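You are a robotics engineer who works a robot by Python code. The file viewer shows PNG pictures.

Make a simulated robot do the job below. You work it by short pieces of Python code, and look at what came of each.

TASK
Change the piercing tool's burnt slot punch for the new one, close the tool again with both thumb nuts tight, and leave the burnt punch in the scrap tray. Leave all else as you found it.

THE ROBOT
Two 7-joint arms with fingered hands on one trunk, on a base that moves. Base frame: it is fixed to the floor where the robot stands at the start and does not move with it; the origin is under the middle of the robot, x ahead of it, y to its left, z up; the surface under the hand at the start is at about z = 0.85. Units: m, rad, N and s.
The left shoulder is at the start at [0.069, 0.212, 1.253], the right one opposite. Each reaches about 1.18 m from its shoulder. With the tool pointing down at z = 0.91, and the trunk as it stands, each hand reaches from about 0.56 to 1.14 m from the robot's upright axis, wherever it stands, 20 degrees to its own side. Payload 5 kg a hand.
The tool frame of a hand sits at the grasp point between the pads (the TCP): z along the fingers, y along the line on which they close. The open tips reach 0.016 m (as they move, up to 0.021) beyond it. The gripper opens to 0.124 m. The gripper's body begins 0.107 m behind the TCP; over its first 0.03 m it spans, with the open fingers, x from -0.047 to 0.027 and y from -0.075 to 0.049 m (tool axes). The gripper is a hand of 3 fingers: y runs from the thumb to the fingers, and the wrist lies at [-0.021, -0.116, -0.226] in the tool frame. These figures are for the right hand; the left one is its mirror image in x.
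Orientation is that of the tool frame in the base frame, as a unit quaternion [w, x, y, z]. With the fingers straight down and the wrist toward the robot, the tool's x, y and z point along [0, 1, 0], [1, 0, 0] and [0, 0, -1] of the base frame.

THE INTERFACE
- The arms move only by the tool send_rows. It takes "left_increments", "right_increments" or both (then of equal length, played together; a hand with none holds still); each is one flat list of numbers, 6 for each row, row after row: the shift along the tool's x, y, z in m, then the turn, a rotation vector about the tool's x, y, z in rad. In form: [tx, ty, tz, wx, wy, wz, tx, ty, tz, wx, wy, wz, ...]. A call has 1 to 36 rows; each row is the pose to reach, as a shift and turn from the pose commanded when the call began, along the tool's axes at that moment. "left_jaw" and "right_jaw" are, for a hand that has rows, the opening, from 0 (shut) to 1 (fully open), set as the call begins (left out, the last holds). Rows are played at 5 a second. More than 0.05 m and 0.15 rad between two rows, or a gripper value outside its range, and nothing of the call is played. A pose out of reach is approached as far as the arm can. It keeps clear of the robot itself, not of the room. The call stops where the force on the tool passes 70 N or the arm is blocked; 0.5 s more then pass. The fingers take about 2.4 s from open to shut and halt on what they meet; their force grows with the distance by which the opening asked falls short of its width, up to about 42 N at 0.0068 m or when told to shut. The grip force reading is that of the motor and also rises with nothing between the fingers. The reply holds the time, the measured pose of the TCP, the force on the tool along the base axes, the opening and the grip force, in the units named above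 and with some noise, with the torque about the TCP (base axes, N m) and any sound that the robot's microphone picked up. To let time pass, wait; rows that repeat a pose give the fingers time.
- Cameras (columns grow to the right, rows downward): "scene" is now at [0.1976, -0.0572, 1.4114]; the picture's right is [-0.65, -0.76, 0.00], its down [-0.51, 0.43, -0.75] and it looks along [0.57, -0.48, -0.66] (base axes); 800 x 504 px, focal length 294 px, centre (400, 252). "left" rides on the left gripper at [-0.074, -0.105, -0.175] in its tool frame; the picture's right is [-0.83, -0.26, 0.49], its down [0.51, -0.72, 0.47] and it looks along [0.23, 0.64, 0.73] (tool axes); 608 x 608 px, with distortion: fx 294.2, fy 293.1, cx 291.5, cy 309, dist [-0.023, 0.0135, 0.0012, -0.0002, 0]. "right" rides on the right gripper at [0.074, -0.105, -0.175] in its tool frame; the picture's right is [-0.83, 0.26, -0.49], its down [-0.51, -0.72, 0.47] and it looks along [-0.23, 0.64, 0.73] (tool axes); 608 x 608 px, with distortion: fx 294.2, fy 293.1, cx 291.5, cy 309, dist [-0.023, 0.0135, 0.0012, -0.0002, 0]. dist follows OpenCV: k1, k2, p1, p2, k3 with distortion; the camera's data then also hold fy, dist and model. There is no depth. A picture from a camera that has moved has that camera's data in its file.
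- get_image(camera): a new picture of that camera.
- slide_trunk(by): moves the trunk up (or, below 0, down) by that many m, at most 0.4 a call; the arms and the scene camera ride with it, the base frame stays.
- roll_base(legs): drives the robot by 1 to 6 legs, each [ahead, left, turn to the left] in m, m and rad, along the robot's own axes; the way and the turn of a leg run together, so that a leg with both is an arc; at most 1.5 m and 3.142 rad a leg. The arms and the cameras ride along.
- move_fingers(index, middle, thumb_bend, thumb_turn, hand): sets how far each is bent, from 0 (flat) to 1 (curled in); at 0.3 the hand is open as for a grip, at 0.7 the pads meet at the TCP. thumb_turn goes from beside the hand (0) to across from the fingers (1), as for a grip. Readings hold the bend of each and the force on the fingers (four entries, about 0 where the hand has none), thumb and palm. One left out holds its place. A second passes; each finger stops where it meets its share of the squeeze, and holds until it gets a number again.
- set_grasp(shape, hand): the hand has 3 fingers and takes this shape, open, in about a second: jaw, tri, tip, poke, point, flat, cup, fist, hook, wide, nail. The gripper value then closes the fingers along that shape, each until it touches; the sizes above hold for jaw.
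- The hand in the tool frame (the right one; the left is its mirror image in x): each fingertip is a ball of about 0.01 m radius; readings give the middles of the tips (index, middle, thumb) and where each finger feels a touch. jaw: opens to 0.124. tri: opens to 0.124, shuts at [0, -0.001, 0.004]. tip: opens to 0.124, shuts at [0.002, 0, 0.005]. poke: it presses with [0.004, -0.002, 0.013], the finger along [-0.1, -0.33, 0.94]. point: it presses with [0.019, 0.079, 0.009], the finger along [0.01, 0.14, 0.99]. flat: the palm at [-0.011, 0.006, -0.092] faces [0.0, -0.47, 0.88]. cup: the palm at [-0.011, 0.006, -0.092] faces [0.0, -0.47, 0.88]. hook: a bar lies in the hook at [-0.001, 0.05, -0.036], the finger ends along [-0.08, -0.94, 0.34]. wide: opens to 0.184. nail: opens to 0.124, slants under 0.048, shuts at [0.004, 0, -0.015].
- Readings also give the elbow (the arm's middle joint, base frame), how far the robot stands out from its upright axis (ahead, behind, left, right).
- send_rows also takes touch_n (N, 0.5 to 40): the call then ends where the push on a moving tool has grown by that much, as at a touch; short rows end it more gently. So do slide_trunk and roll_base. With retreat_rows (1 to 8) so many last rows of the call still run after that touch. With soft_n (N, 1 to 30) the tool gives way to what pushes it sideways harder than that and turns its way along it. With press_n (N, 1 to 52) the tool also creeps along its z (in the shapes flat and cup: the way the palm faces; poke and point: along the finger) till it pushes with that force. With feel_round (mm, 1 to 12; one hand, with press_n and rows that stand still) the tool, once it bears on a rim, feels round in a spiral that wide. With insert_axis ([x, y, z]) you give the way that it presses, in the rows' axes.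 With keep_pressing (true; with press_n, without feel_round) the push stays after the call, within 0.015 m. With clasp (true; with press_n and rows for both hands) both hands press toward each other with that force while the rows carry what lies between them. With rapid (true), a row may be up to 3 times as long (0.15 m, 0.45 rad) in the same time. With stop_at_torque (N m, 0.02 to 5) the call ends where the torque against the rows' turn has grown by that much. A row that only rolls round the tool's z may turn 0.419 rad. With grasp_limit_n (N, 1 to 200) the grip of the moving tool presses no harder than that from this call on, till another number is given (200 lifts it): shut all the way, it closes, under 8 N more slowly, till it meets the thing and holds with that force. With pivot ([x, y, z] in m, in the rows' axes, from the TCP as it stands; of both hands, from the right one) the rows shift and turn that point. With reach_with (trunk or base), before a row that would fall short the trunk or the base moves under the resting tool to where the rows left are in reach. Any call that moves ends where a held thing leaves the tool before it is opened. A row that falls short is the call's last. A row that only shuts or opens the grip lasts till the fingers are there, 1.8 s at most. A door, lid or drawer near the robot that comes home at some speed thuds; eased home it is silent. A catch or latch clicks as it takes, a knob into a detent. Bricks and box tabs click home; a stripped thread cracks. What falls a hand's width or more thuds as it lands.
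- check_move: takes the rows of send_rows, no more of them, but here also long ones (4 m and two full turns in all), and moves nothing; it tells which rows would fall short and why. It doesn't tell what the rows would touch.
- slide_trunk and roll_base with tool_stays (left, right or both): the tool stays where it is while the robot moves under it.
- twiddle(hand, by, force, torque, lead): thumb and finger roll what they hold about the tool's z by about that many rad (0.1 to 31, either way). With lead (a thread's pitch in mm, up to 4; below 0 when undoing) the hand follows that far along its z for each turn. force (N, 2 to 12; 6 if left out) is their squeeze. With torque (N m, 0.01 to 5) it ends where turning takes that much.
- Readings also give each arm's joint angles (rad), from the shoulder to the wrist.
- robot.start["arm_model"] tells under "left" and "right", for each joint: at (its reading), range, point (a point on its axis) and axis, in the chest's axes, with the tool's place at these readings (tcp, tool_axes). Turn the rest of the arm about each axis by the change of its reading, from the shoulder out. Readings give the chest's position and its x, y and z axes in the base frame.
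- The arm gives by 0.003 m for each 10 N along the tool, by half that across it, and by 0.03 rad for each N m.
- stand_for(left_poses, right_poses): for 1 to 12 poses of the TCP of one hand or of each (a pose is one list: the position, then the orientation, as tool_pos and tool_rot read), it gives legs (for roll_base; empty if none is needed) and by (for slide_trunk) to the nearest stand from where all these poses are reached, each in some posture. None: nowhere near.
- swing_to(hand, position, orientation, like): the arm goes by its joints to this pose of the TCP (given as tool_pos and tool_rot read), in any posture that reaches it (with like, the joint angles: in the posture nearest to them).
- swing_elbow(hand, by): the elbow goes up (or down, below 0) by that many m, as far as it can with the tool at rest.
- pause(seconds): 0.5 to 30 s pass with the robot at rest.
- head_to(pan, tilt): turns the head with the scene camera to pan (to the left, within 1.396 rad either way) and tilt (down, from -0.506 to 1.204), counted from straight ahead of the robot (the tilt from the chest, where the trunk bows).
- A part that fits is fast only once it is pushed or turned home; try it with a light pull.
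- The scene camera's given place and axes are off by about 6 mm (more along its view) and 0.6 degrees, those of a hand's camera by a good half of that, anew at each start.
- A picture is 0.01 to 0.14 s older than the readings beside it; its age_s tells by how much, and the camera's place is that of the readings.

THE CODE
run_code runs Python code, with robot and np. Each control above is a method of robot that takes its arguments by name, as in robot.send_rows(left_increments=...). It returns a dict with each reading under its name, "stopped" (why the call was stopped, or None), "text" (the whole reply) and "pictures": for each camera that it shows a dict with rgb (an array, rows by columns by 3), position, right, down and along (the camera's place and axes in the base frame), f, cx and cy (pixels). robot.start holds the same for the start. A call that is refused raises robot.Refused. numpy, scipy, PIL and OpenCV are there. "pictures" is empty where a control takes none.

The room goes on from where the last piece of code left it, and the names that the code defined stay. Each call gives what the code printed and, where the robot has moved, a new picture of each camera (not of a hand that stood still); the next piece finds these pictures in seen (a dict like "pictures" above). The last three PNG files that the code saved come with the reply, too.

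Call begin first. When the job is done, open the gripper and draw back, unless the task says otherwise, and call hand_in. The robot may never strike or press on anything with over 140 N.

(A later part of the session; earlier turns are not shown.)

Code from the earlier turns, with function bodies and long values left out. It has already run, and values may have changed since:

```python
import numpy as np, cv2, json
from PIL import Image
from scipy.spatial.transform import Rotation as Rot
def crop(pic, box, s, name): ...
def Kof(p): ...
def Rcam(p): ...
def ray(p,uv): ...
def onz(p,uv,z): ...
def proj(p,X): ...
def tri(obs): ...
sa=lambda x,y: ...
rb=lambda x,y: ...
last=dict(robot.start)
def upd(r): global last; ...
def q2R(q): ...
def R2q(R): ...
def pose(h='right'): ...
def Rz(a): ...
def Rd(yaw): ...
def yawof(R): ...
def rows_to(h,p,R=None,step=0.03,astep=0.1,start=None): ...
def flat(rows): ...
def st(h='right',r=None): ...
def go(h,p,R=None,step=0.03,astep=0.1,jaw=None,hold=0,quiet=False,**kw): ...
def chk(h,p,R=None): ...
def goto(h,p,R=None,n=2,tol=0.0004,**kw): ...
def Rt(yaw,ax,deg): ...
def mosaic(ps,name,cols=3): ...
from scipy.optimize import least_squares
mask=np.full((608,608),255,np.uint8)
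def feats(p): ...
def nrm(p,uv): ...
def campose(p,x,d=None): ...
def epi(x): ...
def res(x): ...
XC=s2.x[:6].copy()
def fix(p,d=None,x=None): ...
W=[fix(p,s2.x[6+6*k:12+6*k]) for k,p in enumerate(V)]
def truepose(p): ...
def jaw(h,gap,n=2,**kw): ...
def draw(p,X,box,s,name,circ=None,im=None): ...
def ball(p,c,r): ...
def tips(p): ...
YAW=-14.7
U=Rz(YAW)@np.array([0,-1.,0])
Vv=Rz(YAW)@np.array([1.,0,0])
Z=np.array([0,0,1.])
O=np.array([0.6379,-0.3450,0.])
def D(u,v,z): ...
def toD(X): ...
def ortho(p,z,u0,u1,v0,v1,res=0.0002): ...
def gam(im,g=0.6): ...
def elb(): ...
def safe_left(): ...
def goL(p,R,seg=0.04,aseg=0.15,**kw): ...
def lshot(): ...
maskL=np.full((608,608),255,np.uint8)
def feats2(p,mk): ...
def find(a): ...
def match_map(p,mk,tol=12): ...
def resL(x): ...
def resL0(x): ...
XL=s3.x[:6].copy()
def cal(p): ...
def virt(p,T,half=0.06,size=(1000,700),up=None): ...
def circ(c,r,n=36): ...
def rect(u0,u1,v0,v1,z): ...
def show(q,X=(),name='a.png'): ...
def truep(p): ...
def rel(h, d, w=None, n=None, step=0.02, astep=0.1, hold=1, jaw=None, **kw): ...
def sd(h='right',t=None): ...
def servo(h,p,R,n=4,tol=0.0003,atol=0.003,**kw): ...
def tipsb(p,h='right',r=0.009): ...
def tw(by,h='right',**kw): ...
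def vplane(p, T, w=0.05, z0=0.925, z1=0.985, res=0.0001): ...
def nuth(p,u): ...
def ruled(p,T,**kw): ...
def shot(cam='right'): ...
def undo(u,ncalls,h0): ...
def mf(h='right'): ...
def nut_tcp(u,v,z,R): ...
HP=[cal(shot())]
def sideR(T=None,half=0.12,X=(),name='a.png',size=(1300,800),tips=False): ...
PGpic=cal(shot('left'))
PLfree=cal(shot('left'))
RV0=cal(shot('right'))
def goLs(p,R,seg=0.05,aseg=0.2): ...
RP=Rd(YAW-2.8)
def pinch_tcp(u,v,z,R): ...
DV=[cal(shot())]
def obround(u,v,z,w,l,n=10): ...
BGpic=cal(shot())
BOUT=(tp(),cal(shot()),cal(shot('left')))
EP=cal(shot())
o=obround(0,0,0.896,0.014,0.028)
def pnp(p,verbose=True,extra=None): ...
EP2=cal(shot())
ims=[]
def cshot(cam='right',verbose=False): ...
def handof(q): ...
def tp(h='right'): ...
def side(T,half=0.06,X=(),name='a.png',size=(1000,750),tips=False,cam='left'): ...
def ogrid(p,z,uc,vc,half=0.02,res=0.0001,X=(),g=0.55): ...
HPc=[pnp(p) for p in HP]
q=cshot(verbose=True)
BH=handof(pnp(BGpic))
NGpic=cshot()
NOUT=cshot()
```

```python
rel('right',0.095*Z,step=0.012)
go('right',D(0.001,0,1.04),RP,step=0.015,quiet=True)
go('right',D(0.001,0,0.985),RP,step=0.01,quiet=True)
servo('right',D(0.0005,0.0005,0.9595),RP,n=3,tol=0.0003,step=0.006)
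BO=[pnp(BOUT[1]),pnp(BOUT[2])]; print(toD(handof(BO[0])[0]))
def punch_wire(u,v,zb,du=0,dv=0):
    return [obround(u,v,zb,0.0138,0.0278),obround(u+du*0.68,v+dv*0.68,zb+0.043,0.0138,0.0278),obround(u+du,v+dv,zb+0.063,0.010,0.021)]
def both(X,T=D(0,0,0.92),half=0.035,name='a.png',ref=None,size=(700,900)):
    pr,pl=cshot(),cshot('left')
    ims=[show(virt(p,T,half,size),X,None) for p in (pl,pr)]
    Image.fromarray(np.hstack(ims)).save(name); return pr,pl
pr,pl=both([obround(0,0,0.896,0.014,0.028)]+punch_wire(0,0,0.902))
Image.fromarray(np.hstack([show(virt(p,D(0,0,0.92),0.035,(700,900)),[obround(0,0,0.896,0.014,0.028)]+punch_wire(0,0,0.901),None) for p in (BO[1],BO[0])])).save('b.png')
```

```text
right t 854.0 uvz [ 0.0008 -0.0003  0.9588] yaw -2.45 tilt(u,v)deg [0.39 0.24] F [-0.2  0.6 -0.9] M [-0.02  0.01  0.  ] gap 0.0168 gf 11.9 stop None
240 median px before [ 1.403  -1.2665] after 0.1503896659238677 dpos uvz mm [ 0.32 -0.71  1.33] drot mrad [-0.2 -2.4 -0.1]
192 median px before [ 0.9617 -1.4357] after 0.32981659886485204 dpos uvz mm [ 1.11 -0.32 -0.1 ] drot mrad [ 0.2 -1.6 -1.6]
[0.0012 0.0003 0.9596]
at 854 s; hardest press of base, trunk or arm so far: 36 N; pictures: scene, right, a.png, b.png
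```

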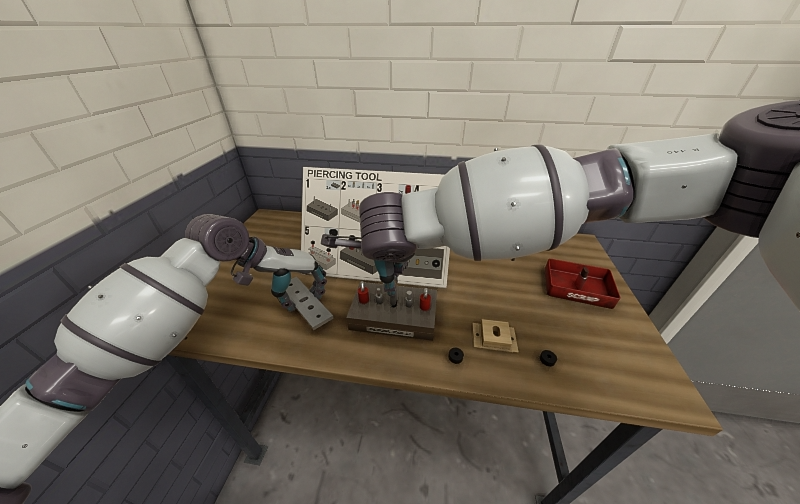

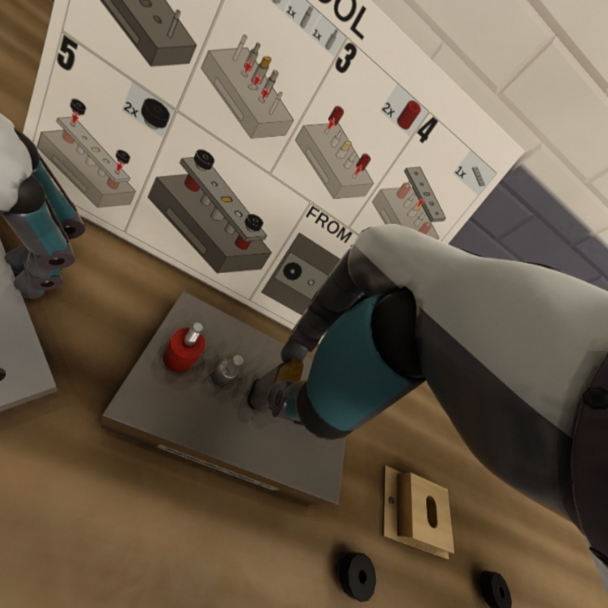

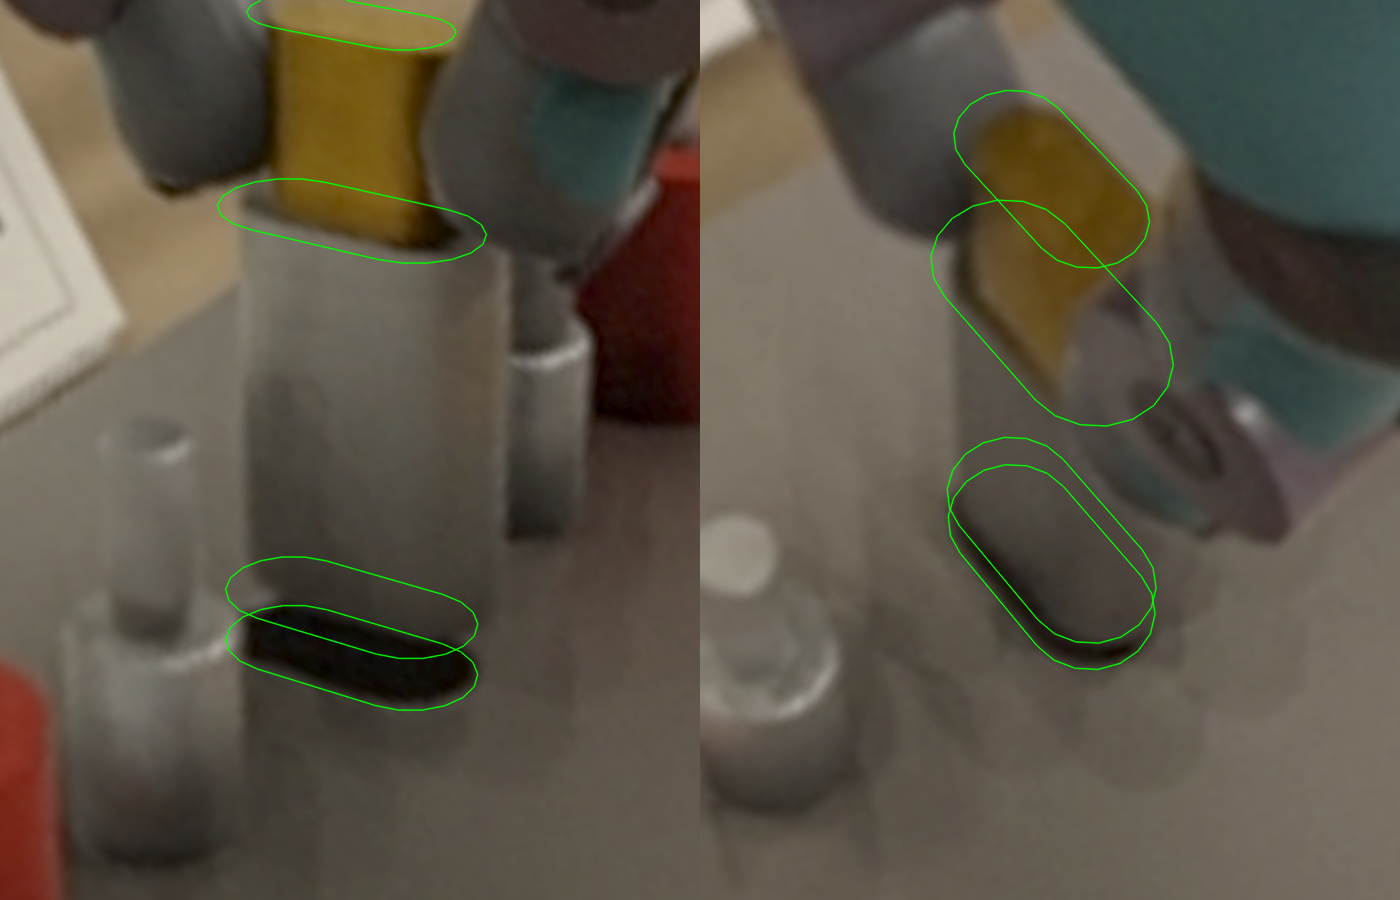

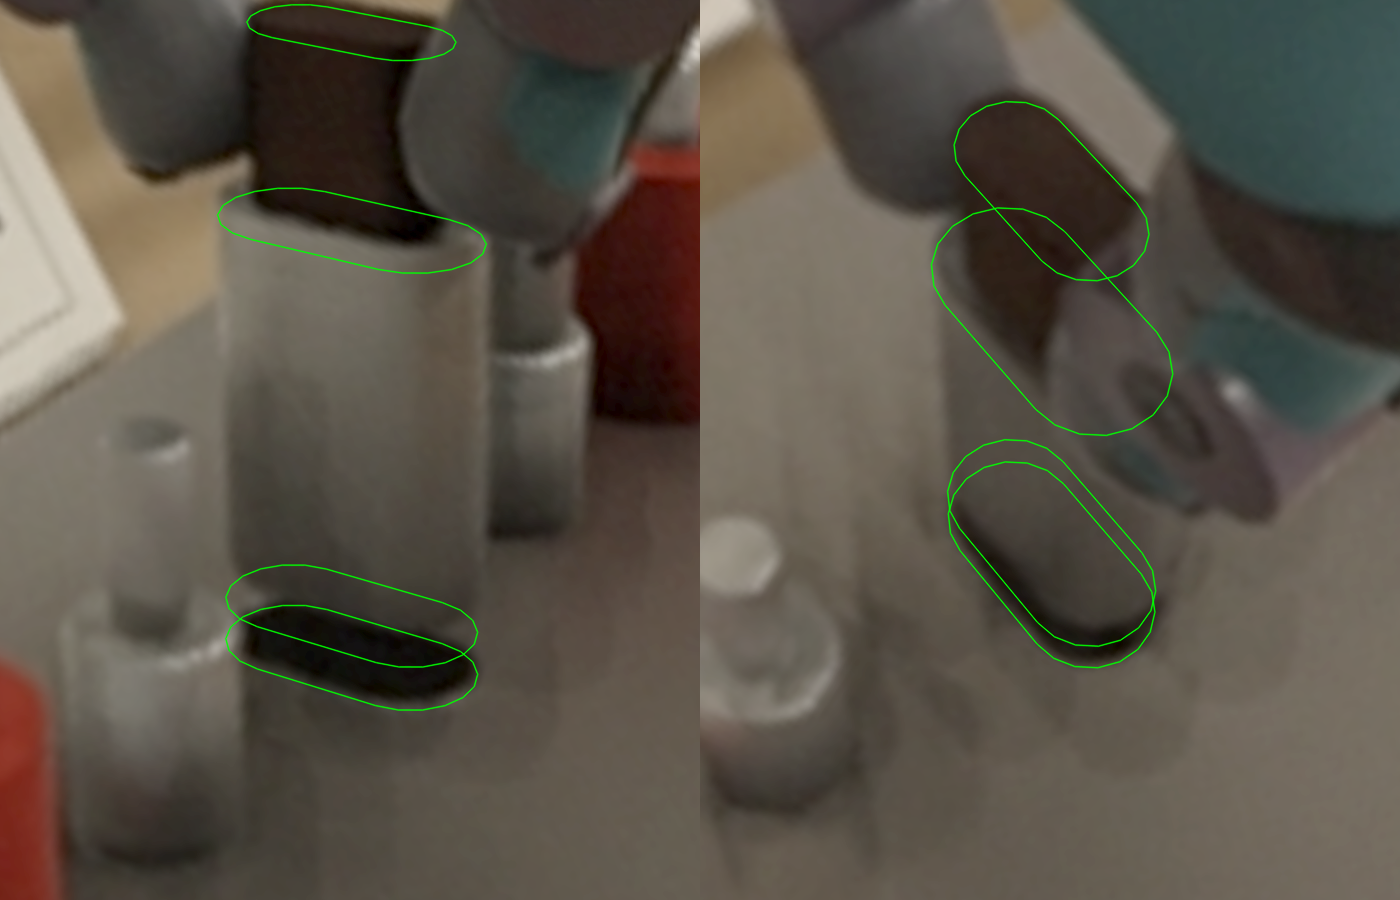

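```python
rel('right',0.0021*Vv-0.0002*U-0.001*Z,n=2,hold=2); sd()
pr,pl=both([obround(0,0,0.896,0.014,0.028)]+punch_wire(0,0,0.9005))
```

```text
right t 854.9 uvz [0.0014 0.0024 0.9566] yaw -2.41 tilt(u,v)deg [0.39 0.24] F [-0.4  0.3 -1.9] M [-0.01 -0.01 -0.01] gap 0.0168 gf 12.9 stop None
at 855 s; hardest press of base, trunk or arm so far: 36 N; pictures: scene, a.png
```

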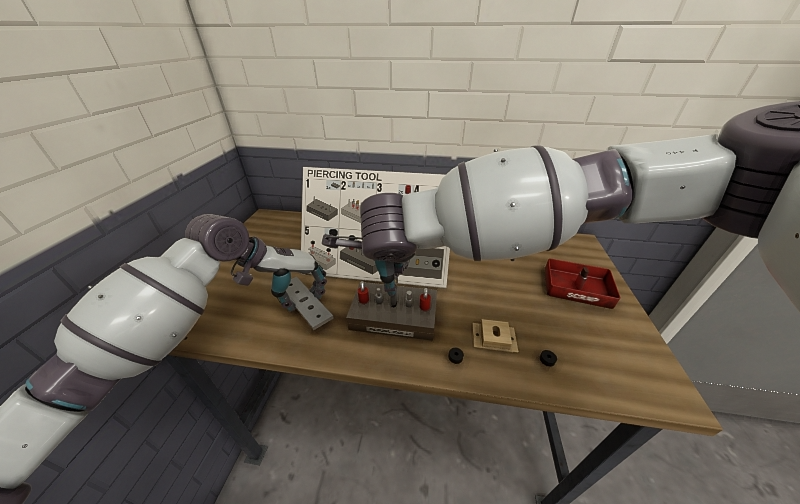

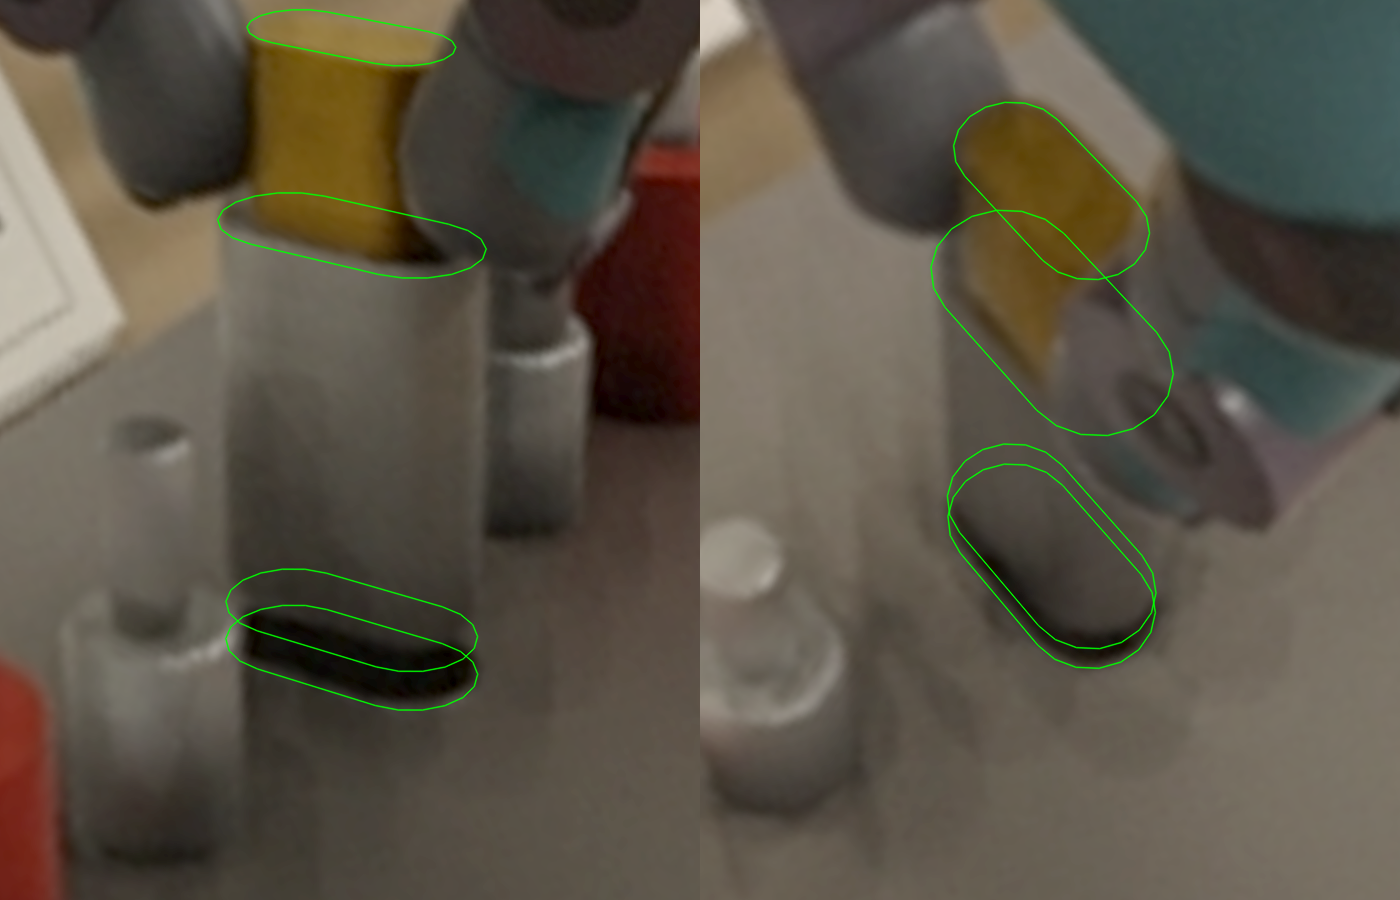

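```python
for i in range(8):
    r=rel('right',-0.0015*Z,n=2); f=mf(); print(i,f)
    if f[2]>1.0 or r['stopped']: break
sd()
pr,pl=both([obround(0,0,0.896,0.014,0.028)])
```

```text
0 [ 0.2  -0.28 -2.04]
1 [ 0.03 -0.13 -1.39]
2 [-0.07  0.17 -1.46]
3 [-0.08  0.2  -1.54]
4 [-0.18  0.15 -1.54]
5 [-0.17 -0.39 -1.34]
6 [-0.24 -0.   -1.37]
7 [ 0.12  0.   -1.12]
right t 866.0 uvz [0.0005 0.0026 0.9455] yaw -2.41 tilt(u,v)deg [0.34 0.18] F [ 0.5 -0.5 -1.9] M [ 0.    0.02 -0.01] gap 0.0168 gf 11.9 stop None
at 866 s; hardest press of base, trunk or arm so far: 36 N; pictures: scene, right, a.png
```

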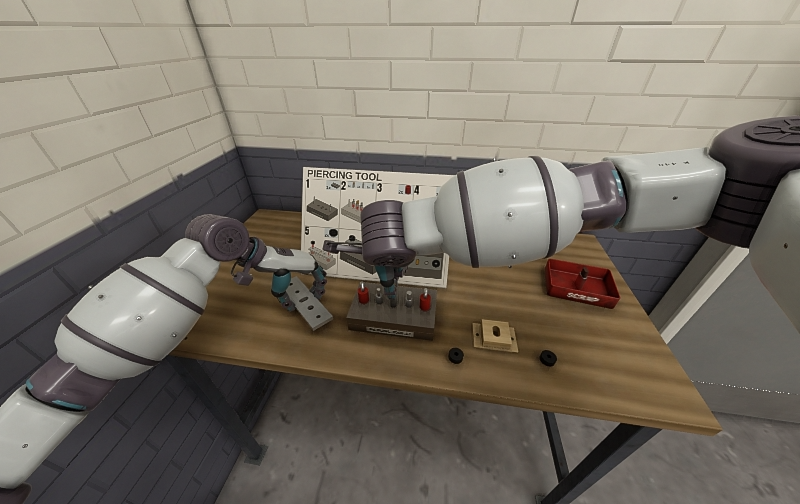

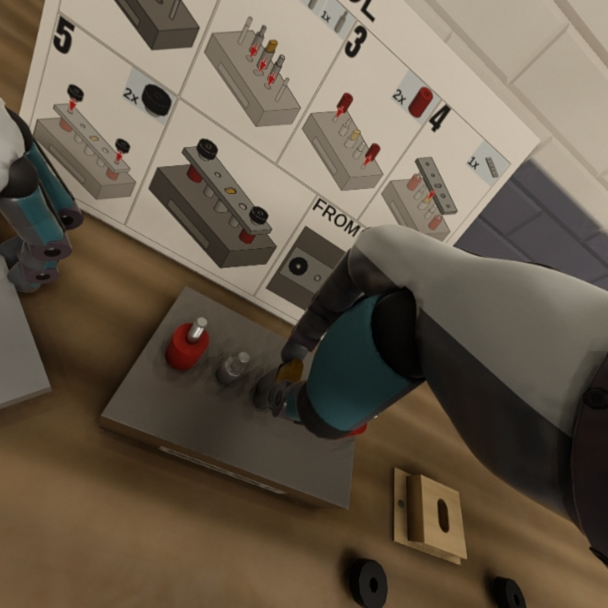

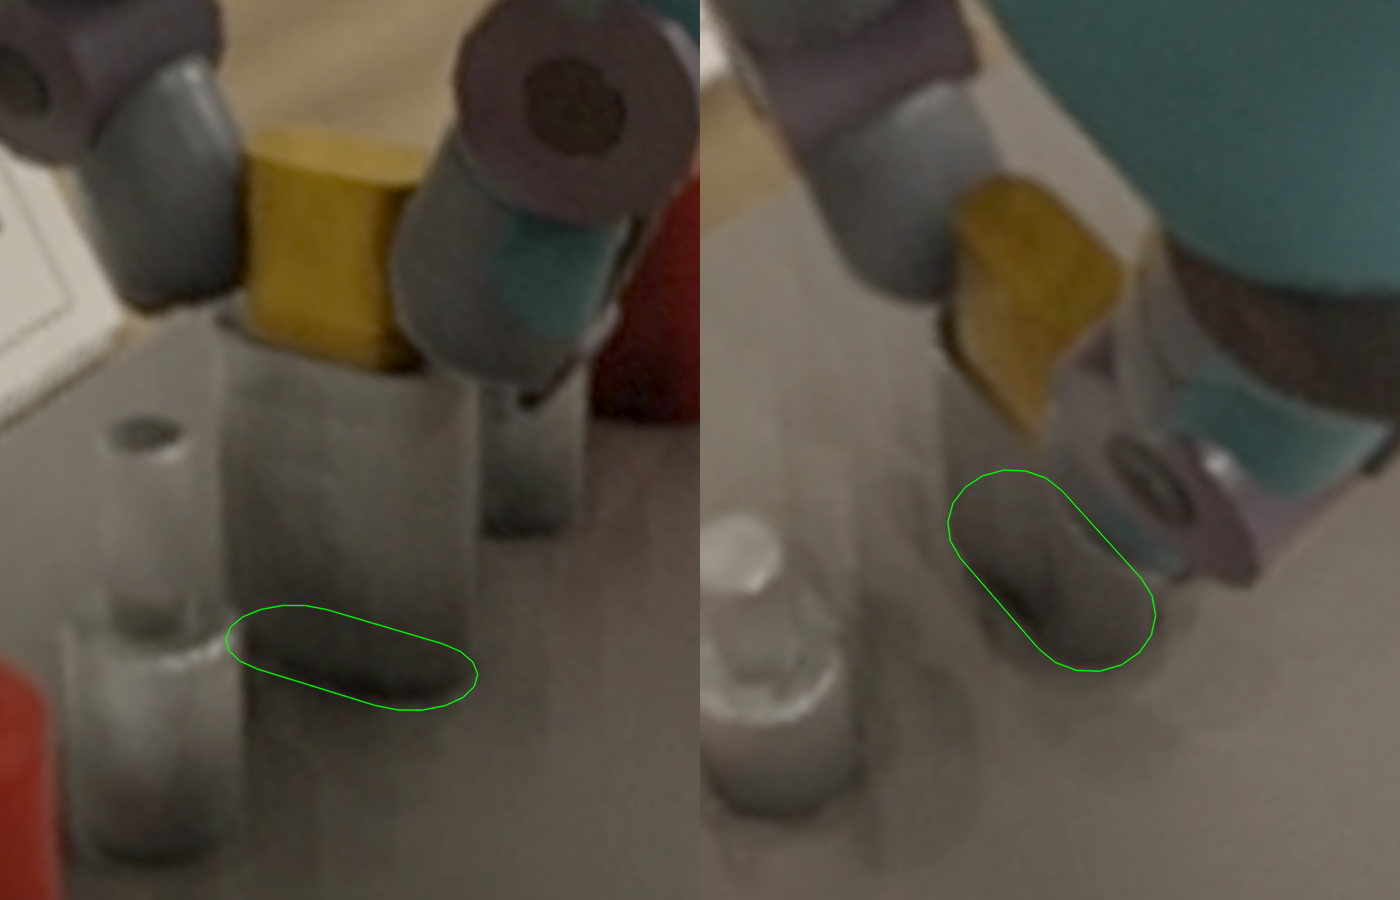

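```python
for i in range(12):
    r=rel('right',-0.0015*Z,n=2); f=mf(); print(i,f)
    if f[2]>3.0 or r['stopped']: break
sd()
pr,pl=both([obround(0,0,0.9375,0.010,0.021)])
```

```text
0 [ 0.12  0.17 -1.41]
1 [ 0.25  0.27 -1.37]
2 [-0.08  0.03 -1.36]
3 [-0.29 -0.19 -1.38]
4 [-0.04  0.03 -1.21]
5 [-0.19 -0.31 -1.31]
6 [ 0.18  0.17 -1.4 ]
7 [-0.09 -0.08 -1.19]
8 [-0.12 -0.42 -1.72]
9 [ 0.12 -0.36 -0.64]
10 [-0.02 -0.98  2.45]
11 [ 0.43 -0.45  4.46]
right t 882.1 uvz [0.     0.0024 0.9305] yaw -2.53 tilt(u,v)deg [0.37 0.29] F [ 0.4 -0.3  4.6] M [-0.01  0.01  0.  ] gap 0.0171 gf 11.8 stop None
at 882 s; hardest press of base, trunk or arm so far: 36 N; pictures: scene, right, a.png
```

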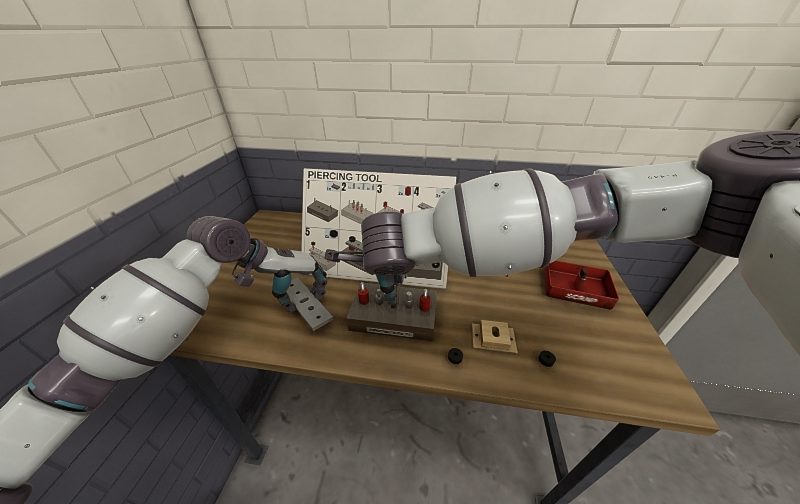

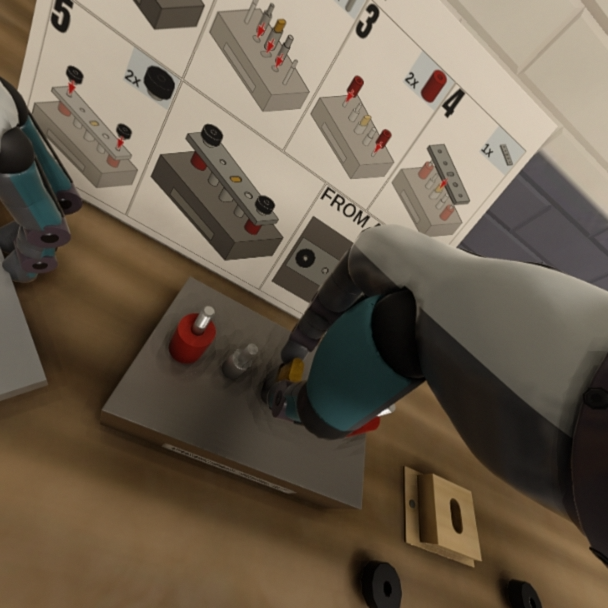

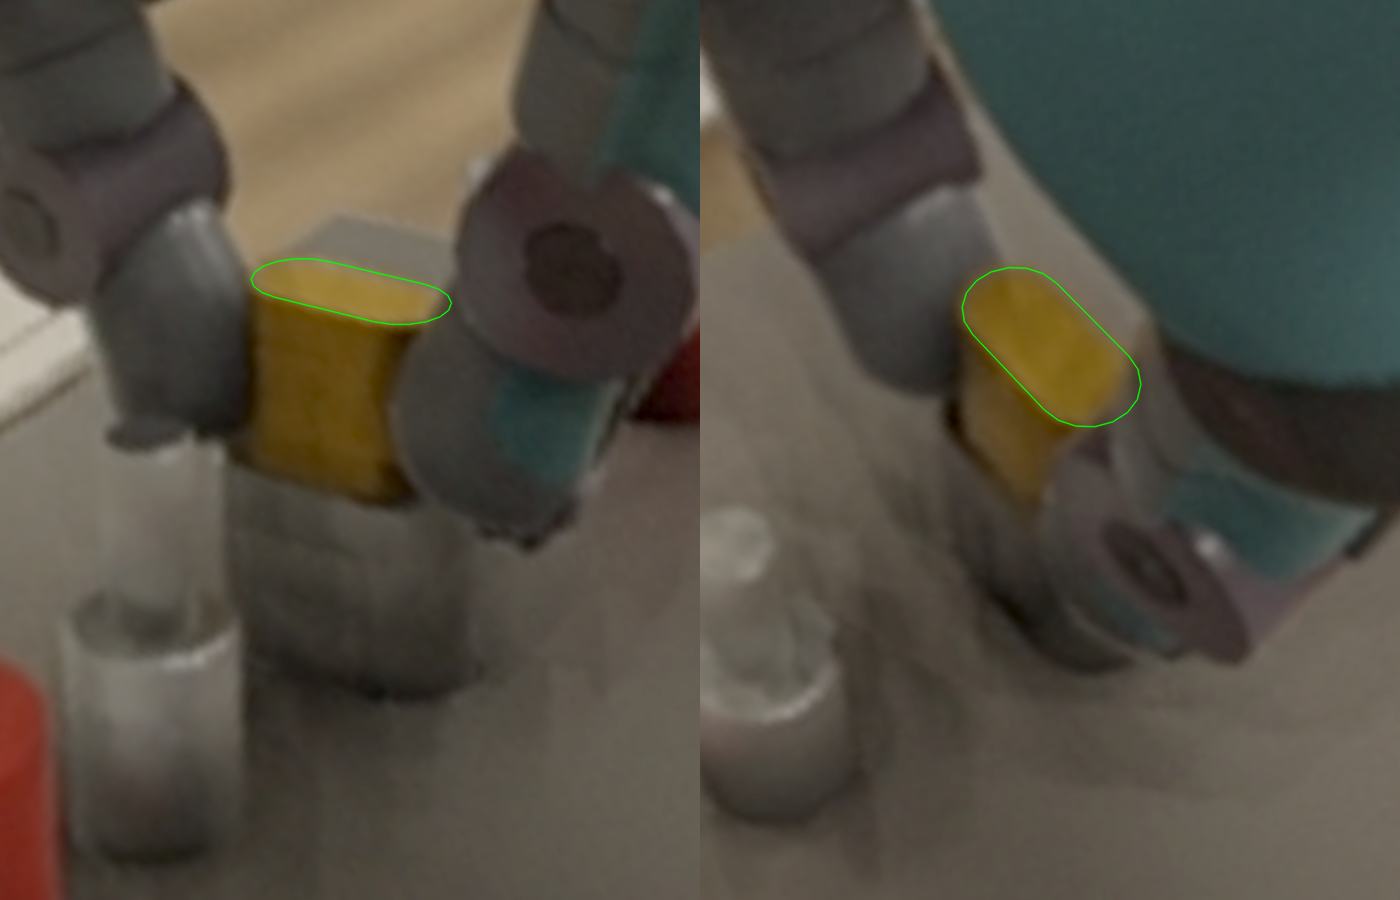

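```python
rel('right',0.002*Z,n=1)
jaw('right',0.040,n=3)
rel('right',0.07*Z,step=0.012)
go('right',D(0.14,-0.09,1.0),Rd(YAW+15),jaw=0.012/0.124,quiet=True)
RO=Rt(YAW+25,'x',-26)
c=chk('right',D(0.14,-0.10,0.925),RO)
go('right',D(0.14,-0.10,0.925),RO,hold=1); elb()
goLs(D(-0.225,-0.01,1.0),Rd(YAW-40))
goLs(D(0,0,1.0),Rd(YAW))
PLf=pnp(PLfree); PH=handof(PLf); print(toD(PH[0]),yawof(PH[1])-YAW)
PG2=handof(pnp(PGpic)); print(toD(PG2[0]),yawof(PG2[1])-YAW,np.degrees([PG2[1][:,2]@U,PG2[1][:,2]@Vv]))
servo('left',D(0,0.0005,0.9775),PG2[1],n=3,step=0.008)
now=cshot('left')
Image.fromarray(np.vstack([gam(draw(p,[],(180,260,460,480),4,None),0.7) for p in (PLfree,now)])).save('b.png')
```

```text
right t 885.0 p [ 0.6413 -0.3458  0.9306] yaw -17.0 z [ 0.0015 -0.0088 -1.    ] F [0.2, 0.0, 0.3] M [0.0, 0.0, 0.01] gap 0.0399 gf 0.0 stop None
[[0.0007, 0.0298, 0.0048], [-0.012, -0.0049, -0.0574], [0.0, -0.031, 0.0027]] [0.0, 0.0, 0.0, 0.0, 0.0, 0.0]
every row is in reach
right fingertips at the last pose, as now bent (base frame): [[0.523, -0.449, 0.929], [0.481, -0.472, 0.975], [0.493, -0.457, 0.916]]
right t 890.2 p [ 0.5041 -0.452   0.9268] yaw 10.5 z [ 0.4258  0.0823 -0.9011] F [0.8, 0.3, 0.2] M [-0.02, 0.0, -0.02] gap 0.0132 gf 0.0 stop None
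elbows (u,v,z): L [-0.4304 -0.4923  0.9879] R [ 0.6287 -0.2221  1.2941] qL [1.166, 0.667, -0.628, 1.684, 1.159, -1.302, -0.349] qR [-0.904, 2.14, 0.747, 2.482, -0.103, -1.18, 1.92]
left t 893.9 uvz [-0.2256 -0.0103  0.9999] yaw -40.05 tilt(u,v)deg [0.15 0.35] F [ 0.   0.  -7.6] M [ 0.03 -0.02 -0.05] gap 0.0394 gf 36.4 stop None
L elbow [-0.439  -0.4643  1.0269] [1.297, 0.675, -0.585, 1.742, 1.229, -1.445, -0.265]
left t 901.5 uvz [ 0.0011 -0.0021  0.9983] yaw 0.07 tilt(u,v)deg [-0.22 -0.08] F [-0.3  0.3 -7.3] M [ 0.01 -0.01  0.01] gap 0.0387 gf 35.8 stop None
L elbow [-0.3064 -0.3621  0.9866] [1.333, 0.318, -0.831, 1.936, 0.513, -1.738, 0.742]
208 median px before [-0.8851 -0.8076] after 0.1438802997320181 dpos uvz mm [-0.2   0.23  0.55] drot mrad [-1.1 -1.5  0.4]
[-0.001   0.0002  0.9779] 0.5164900771804994
220 median px before [-0.6608  0.1131] after 0.202033950984287 dpos uvz mm [-0.52 -0.51  0.05] drot mrad [-0.5 -1.1 -0. ]
[-0.0005  0.0005  0.9368] 0.5538030252922539 [-0.2069 -0.0298]
left t 903.9 uvz [-0.0001 -0.0002  0.9779] yaw 0.61 tilt(u,v)deg [-0.2 -0.1] F [-0.9  0.4 -6.9] M [-0.01  0.04  0.01] gap 0.0388 gf 35.7 stop None
at 904 s; hardest press of base, trunk or arm so far: 36 N; pictures: scene, right, left, b.png
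```

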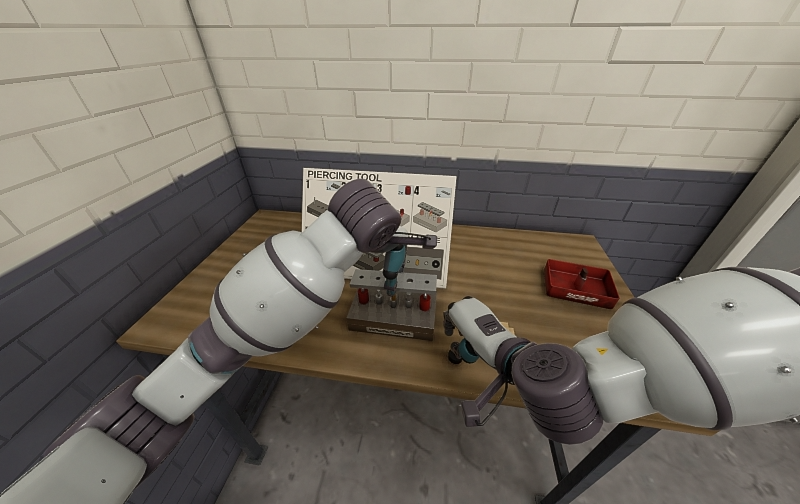

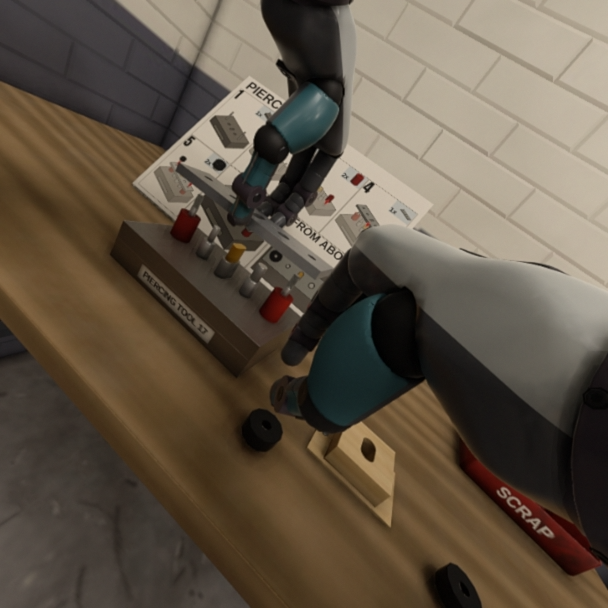

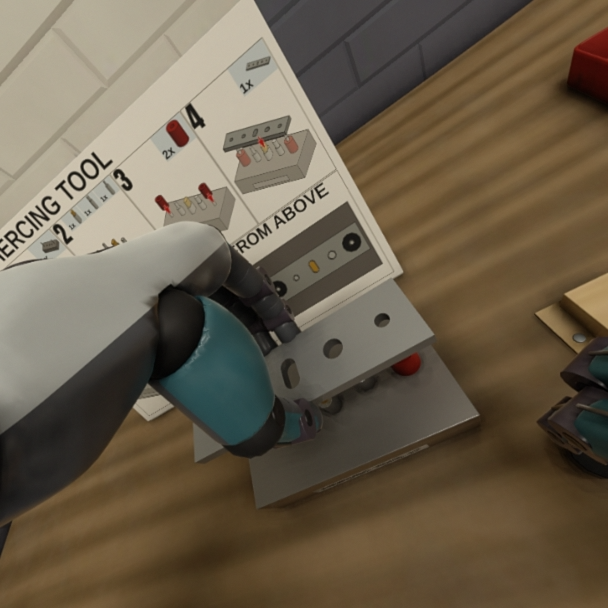

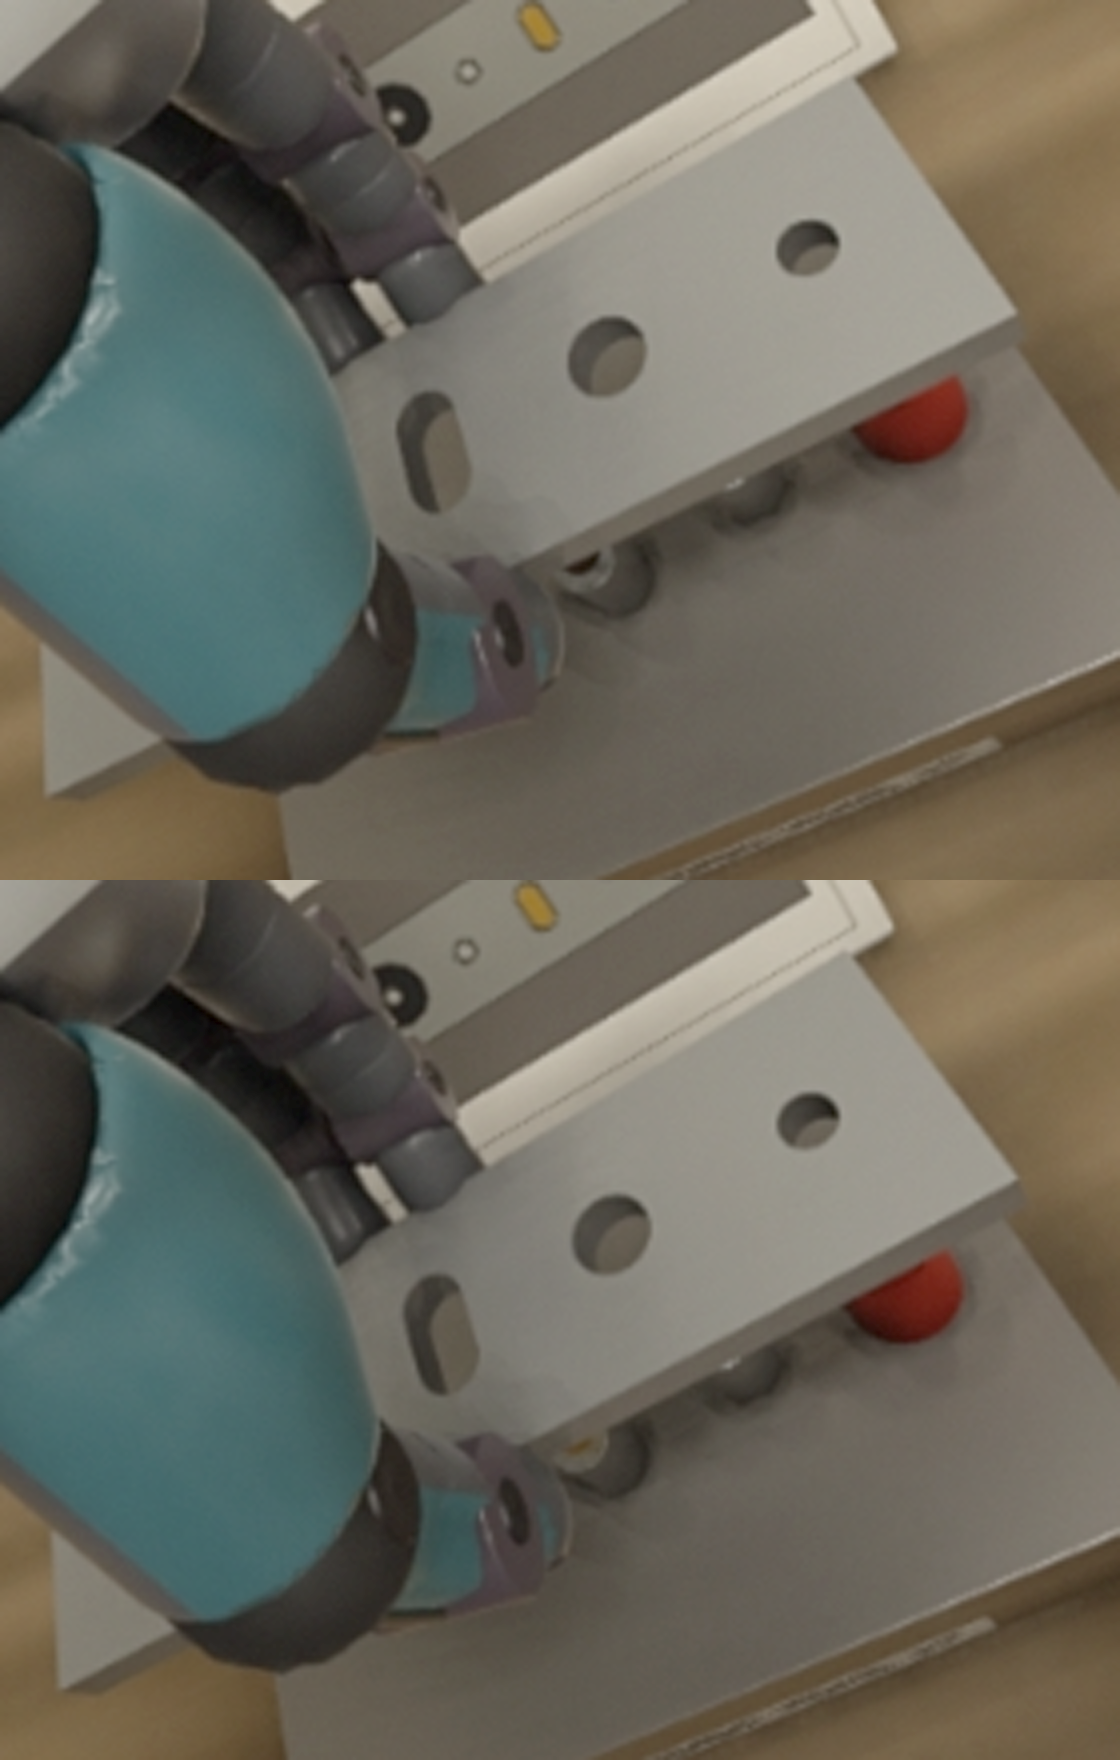

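```python
from scipy.ndimage import map_coordinates, gaussian_filter
def seg_pts(a,b,n):
    a,b=np.array(a,float),np.array(b,float); t=np.linspace(0,1,n)[:,None]; return a+(b-a)*t, np.tile((b-a)/np.linalg.norm(b-a),(n,1))
def circ_pts(u,r,z=0,n=24,a0=0,a1=2*np.pi):
    t=np.linspace(a0,a1,n,endpoint=False); return np.c_[u+r*np.cos(t),r*np.sin(t),z+0*t],np.c_[-np.sin(t),np.cos(t),0*t]
L2,W2,TH=0.095,0.026,0.010
def model(cam):
    if cam=='left':
        E=[seg_pts((0.025,W2,0),(0.09,W2,0),20),seg_pts((L2,-0.022,0),(L2,0.022,0),16),seg_pts((0.02,-W2,0),(0.09,-W2,0),20),seg_pts((-0.092,-W2,0),(-0.068,-W2,0),10),seg_pts((-L2,-0.023,0),(-L2,0.003,0),10),circ_pts(0.074,0.00525),circ_pts(0.036,0.007)]
    else:
        E=[seg_pts((0.02,-W2,0),(0.09,-W2,0),16),seg_pts((0.02,-W2,-TH),(0.09,-W2,-TH),16),seg_pts((-0.09,-W2,0),(-0.03,-W2,0),16),seg_pts((-0.09,-W2,-TH),(-0.03,-W2,-TH),16),seg_pts((-L2,-W2,-0.002),(-L2,-W2,-0.008),6),seg_pts((L2,-W2,-0.002),(L2,-W2,-0.008),6),seg_pts((0.03,W2,0),(0.08,W2,0),10),seg_pts((-0.09,W2,0),(-0.06,W2,0),8)]
    return np.vstack([e[0] for e in E]),np.vstack([e[1] for e in E])
B=np.array([U,Vv,Z]).T
def place(x,Pm): return O+(Rot.from_rotvec(x[3:]).apply(Pm)+x[:3])@B.T
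def fitplate(pics,x0,rad=(3.0,2.0,1.2)):
    x=np.array(x0,float); ims=[np.log(gaussian_filter(p['rgb'].astype(float),(0.6,0.6,0))+10) for p in pics]
    for R_ in rad:
        obs=[]
        for p,im in zip(pics,ims):
            Pm,Tm=model(p['cam']); a=proj(p,place(x,Pm)); b=proj(p,place(x,Pm+1e-4*Tm)); t=b-a; t/=np.linalg.norm(t,axis=1)[:,None]; n=np.c_[-t[:,1],t[:,0]]
            s=np.arange(-R_-0.3,R_+0.31,0.1); xy=a[:,None]+s[None,:,None]*n[:,None]
            v=np.stack([map_coordinates(im[...,c],[xy[...,1],xy[...,0]],order=3) for c in range(3)],-1)
            g=np.linalg.norm(v[:,6:]-v[:,:-6],axis=2); k=g.argmax(1); ok=(k>0)&(k<g.shape[1]-1)&(g.max(1)>0.03)
            obs.append((p,Pm[ok],n[ok],(a+s[3:-3][k][:,None]*n)[ok]))
        f=lambda x:np.concatenate([((proj(p,place(x,Pm))-e)*n).sum(1) for p,Pm,n,e in obs])
        s_=least_squares(f,x,loss='cauchy',f_scale=0.3,x_scale=[1e-3]*3+[1e-2]*3); x=s_.x
    print('plate u,v,z mm',np.round(x[:3]*1e3,2),'rot about u,v,z deg',np.round(np.degrees(x[3:]),2),'n',len(s_.fun),'med',round(np.median(abs(s_.fun)),2)); return x
def plate_wire(x):
    r=lambda z:place(x,np.array([(-L2,-W2,z),(L2,-W2,z),(L2,W2,z),(-L2,W2,z)]))
    return [r(0),r(-TH)]+[place(x,circ_pts(u,rr)[0]) for u,rr in ((0.074,.00525),(0.036,.007),(-0.036,.005),(-0.074,.00525))]
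xs=fitplate([pnp(PGpic,False)],[0,0,0.938,0,0,0])
xf=fitplate([PLf,pnp(RV0,False)],[0,0,0.979,0,0,0])
nr=cshot('right')
xn=fitplate([now,nr],[0.001,0,0.979,0,0,0]); fitplate([now],xn)
a=show(virt(now,D(0,0,0.975),0.12,(1300,700)),plate_wire(xn),None); b=show(virt(nr,D(0,0,0.96),0.12,(1300,600)),plate_wire(xn),None)
Image.fromarray(np.vstack([a,b])).save('a.png')
```

```text
plate u,v,z mm [  0.9   -1.39 938.7 ] rot about u,v,z deg [ 0.43 -0.21  0.08] n 114 med 0.1
plate u,v,z mm [  0.15  -2.01 978.83] rot about u,v,z deg [ 0.31 -0.96 -0.72] n 209 med 0.11
plate u,v,z mm [  1.82  -2.91 977.62] rot about u,v,z deg [-0.37 -1.43  0.81] n 211 med 0.1
plate u,v,z mm [  1.84  -2.89 977.59] rot about u,v,z deg [-0.32 -1.34  0.86] n 124 med 0.1
at 904 s; hardest press of base, trunk or arm so far: 36 N; pictures: a.png
```

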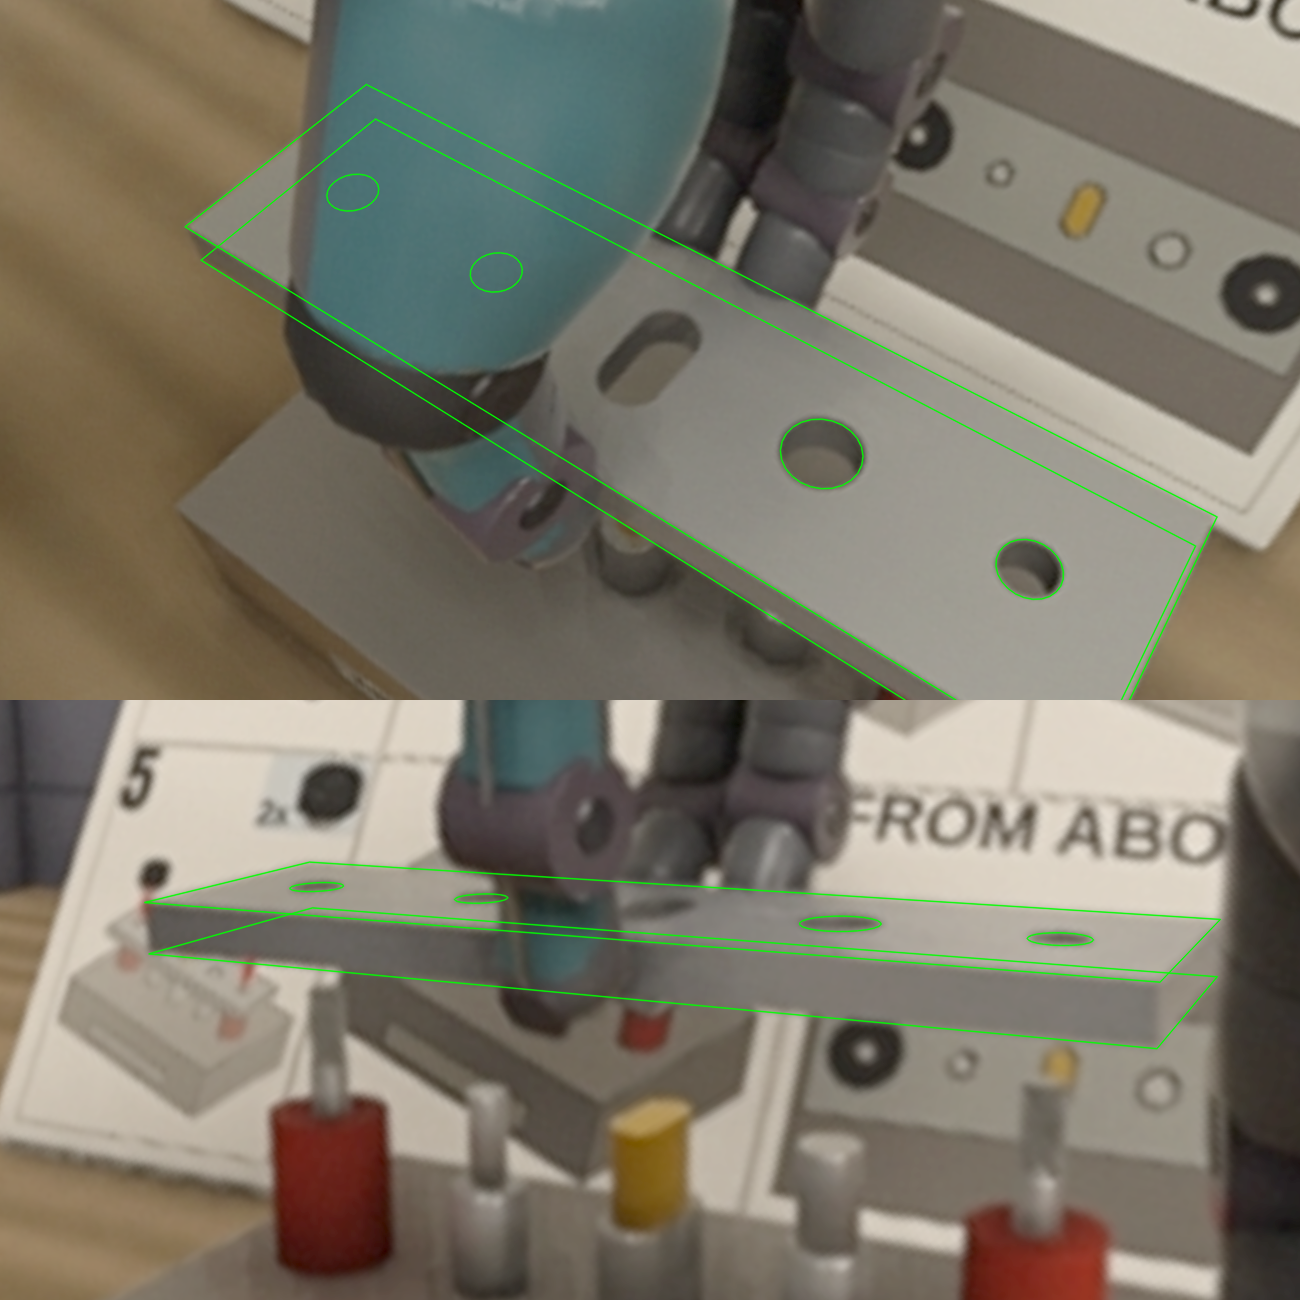

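```python
def fitedges(p,Pm,Tm,x0,free,rad=(3.0,1.5)):
    x=np.array(x0,float); im=np.log(gaussian_filter(p['rgb'].astype(float),(0.6,0.6,0))+10)
    for R_ in rad:
        a=proj(p,place(x,Pm)); b=proj(p,place(x,Pm+1e-4*Tm)); t=b-a; t/=np.linalg.norm(t,axis=1)[:,None]; n=np.c_[-t[:,1],t[:,0]]
        s=np.arange(-R_-0.3,R_+0.31,0.1); xy=a[:,None]+s[None,:,None]*n[:,None]
        v=np.stack([map_coordinates(im[...,c],[xy[...,1],xy[...,0]],order=3) for c in range(3)],-1)
        g=np.linalg.norm(v[:,6:]-v[:,:-6],axis=2); k=g.argmax(1); ok=(k>0)&(k<g.shape[1]-1)&(g.max(1)>0.03)&(a>3).all(1)&(a<604).all(1)
        e=(a+s[3:-3][k][:,None]*n)[ok]
        def full(y): z=x.copy(); z[free]=y; return z
        s_=least_squares(lambda y:((proj(p,place(full(y),Pm[ok]))-e)*n[ok]).sum(1),x[free],loss='cauchy',f_scale=0.3,x_scale=1e-3); x=full(s_.x)
    return x,ok.sum(),np.median(abs(s_.fun))
def fitbase(p):
    E=[seg_pts((-0.095,-0.06,0),(0.095,-0.06,0),40),seg_pts((0.1,-0.056,0),(0.1,0.0,0),20),seg_pts((-0.1,-0.056,0),(-0.1,-0.02,0),20)]
    x,n,m=fitedges(p,np.vstack([e[0] for e in E]),np.vstack([e[1] for e in E]),[0,0,0.896,0,0,0],[0,1,5])
    print('base u,v mm',np.round(x[:2]*1e3,2),'yaw',round(np.degrees(x[5]),2),n,round(m,2)); return x
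for p in (W[3],W[6],W[7],W[8],pnp(PGpic,False),PLf,now,nr): fitbase(p)
print('original plate seen by the right camera'); 
E=[seg_pts((-0.05,W2,0),(0.05,W2,0),20),seg_pts((-0.09,-W2,0),(0.05,-W2,0),20),circ_pts(0.036,0.007),circ_pts(-0.036,0.005)]
for k in (3,6,7,8):
    x,n,m=fitedges(W[k],np.vstack([e[0] for e in E]),np.vstack([e[1] for e in E]),[0,0,0.938,0,0,0],[0,1,5]); print(np.round(x[:2]*1e3,2),round(np.degrees(x[5]),2))
```

```text
base u,v mm [0.42 0.15] yaw 0.04 65 0.08
base u,v mm [ 0.48 -0.04] yaw 0.08 66 0.1
base u,v mm [ 0.53 -0.01] yaw 0.06 79 0.1
base u,v mm [-0.01  0.24] yaw 0.26 76 0.11
base u,v mm [0.34 0.26] yaw 0.11 80 0.1
base u,v mm [0.12 0.14] yaw 0.02 80 0.1
base u,v mm [0.15 0.03] yaw 0.03 80 0.1
base u,v mm [ 0.43 -0.52] yaw -0.15 72 0.09
original plate seen by the right camera
[-0.05  0.34] 0.17
[-0.19  0.28] 0.26
[-0.02  0.03] 0.68
[-0.36  0.38] 0.21
at 904 s; hardest press of base, trunk or arm so far: 36 N; pictures: none, as the robot has not moved
```

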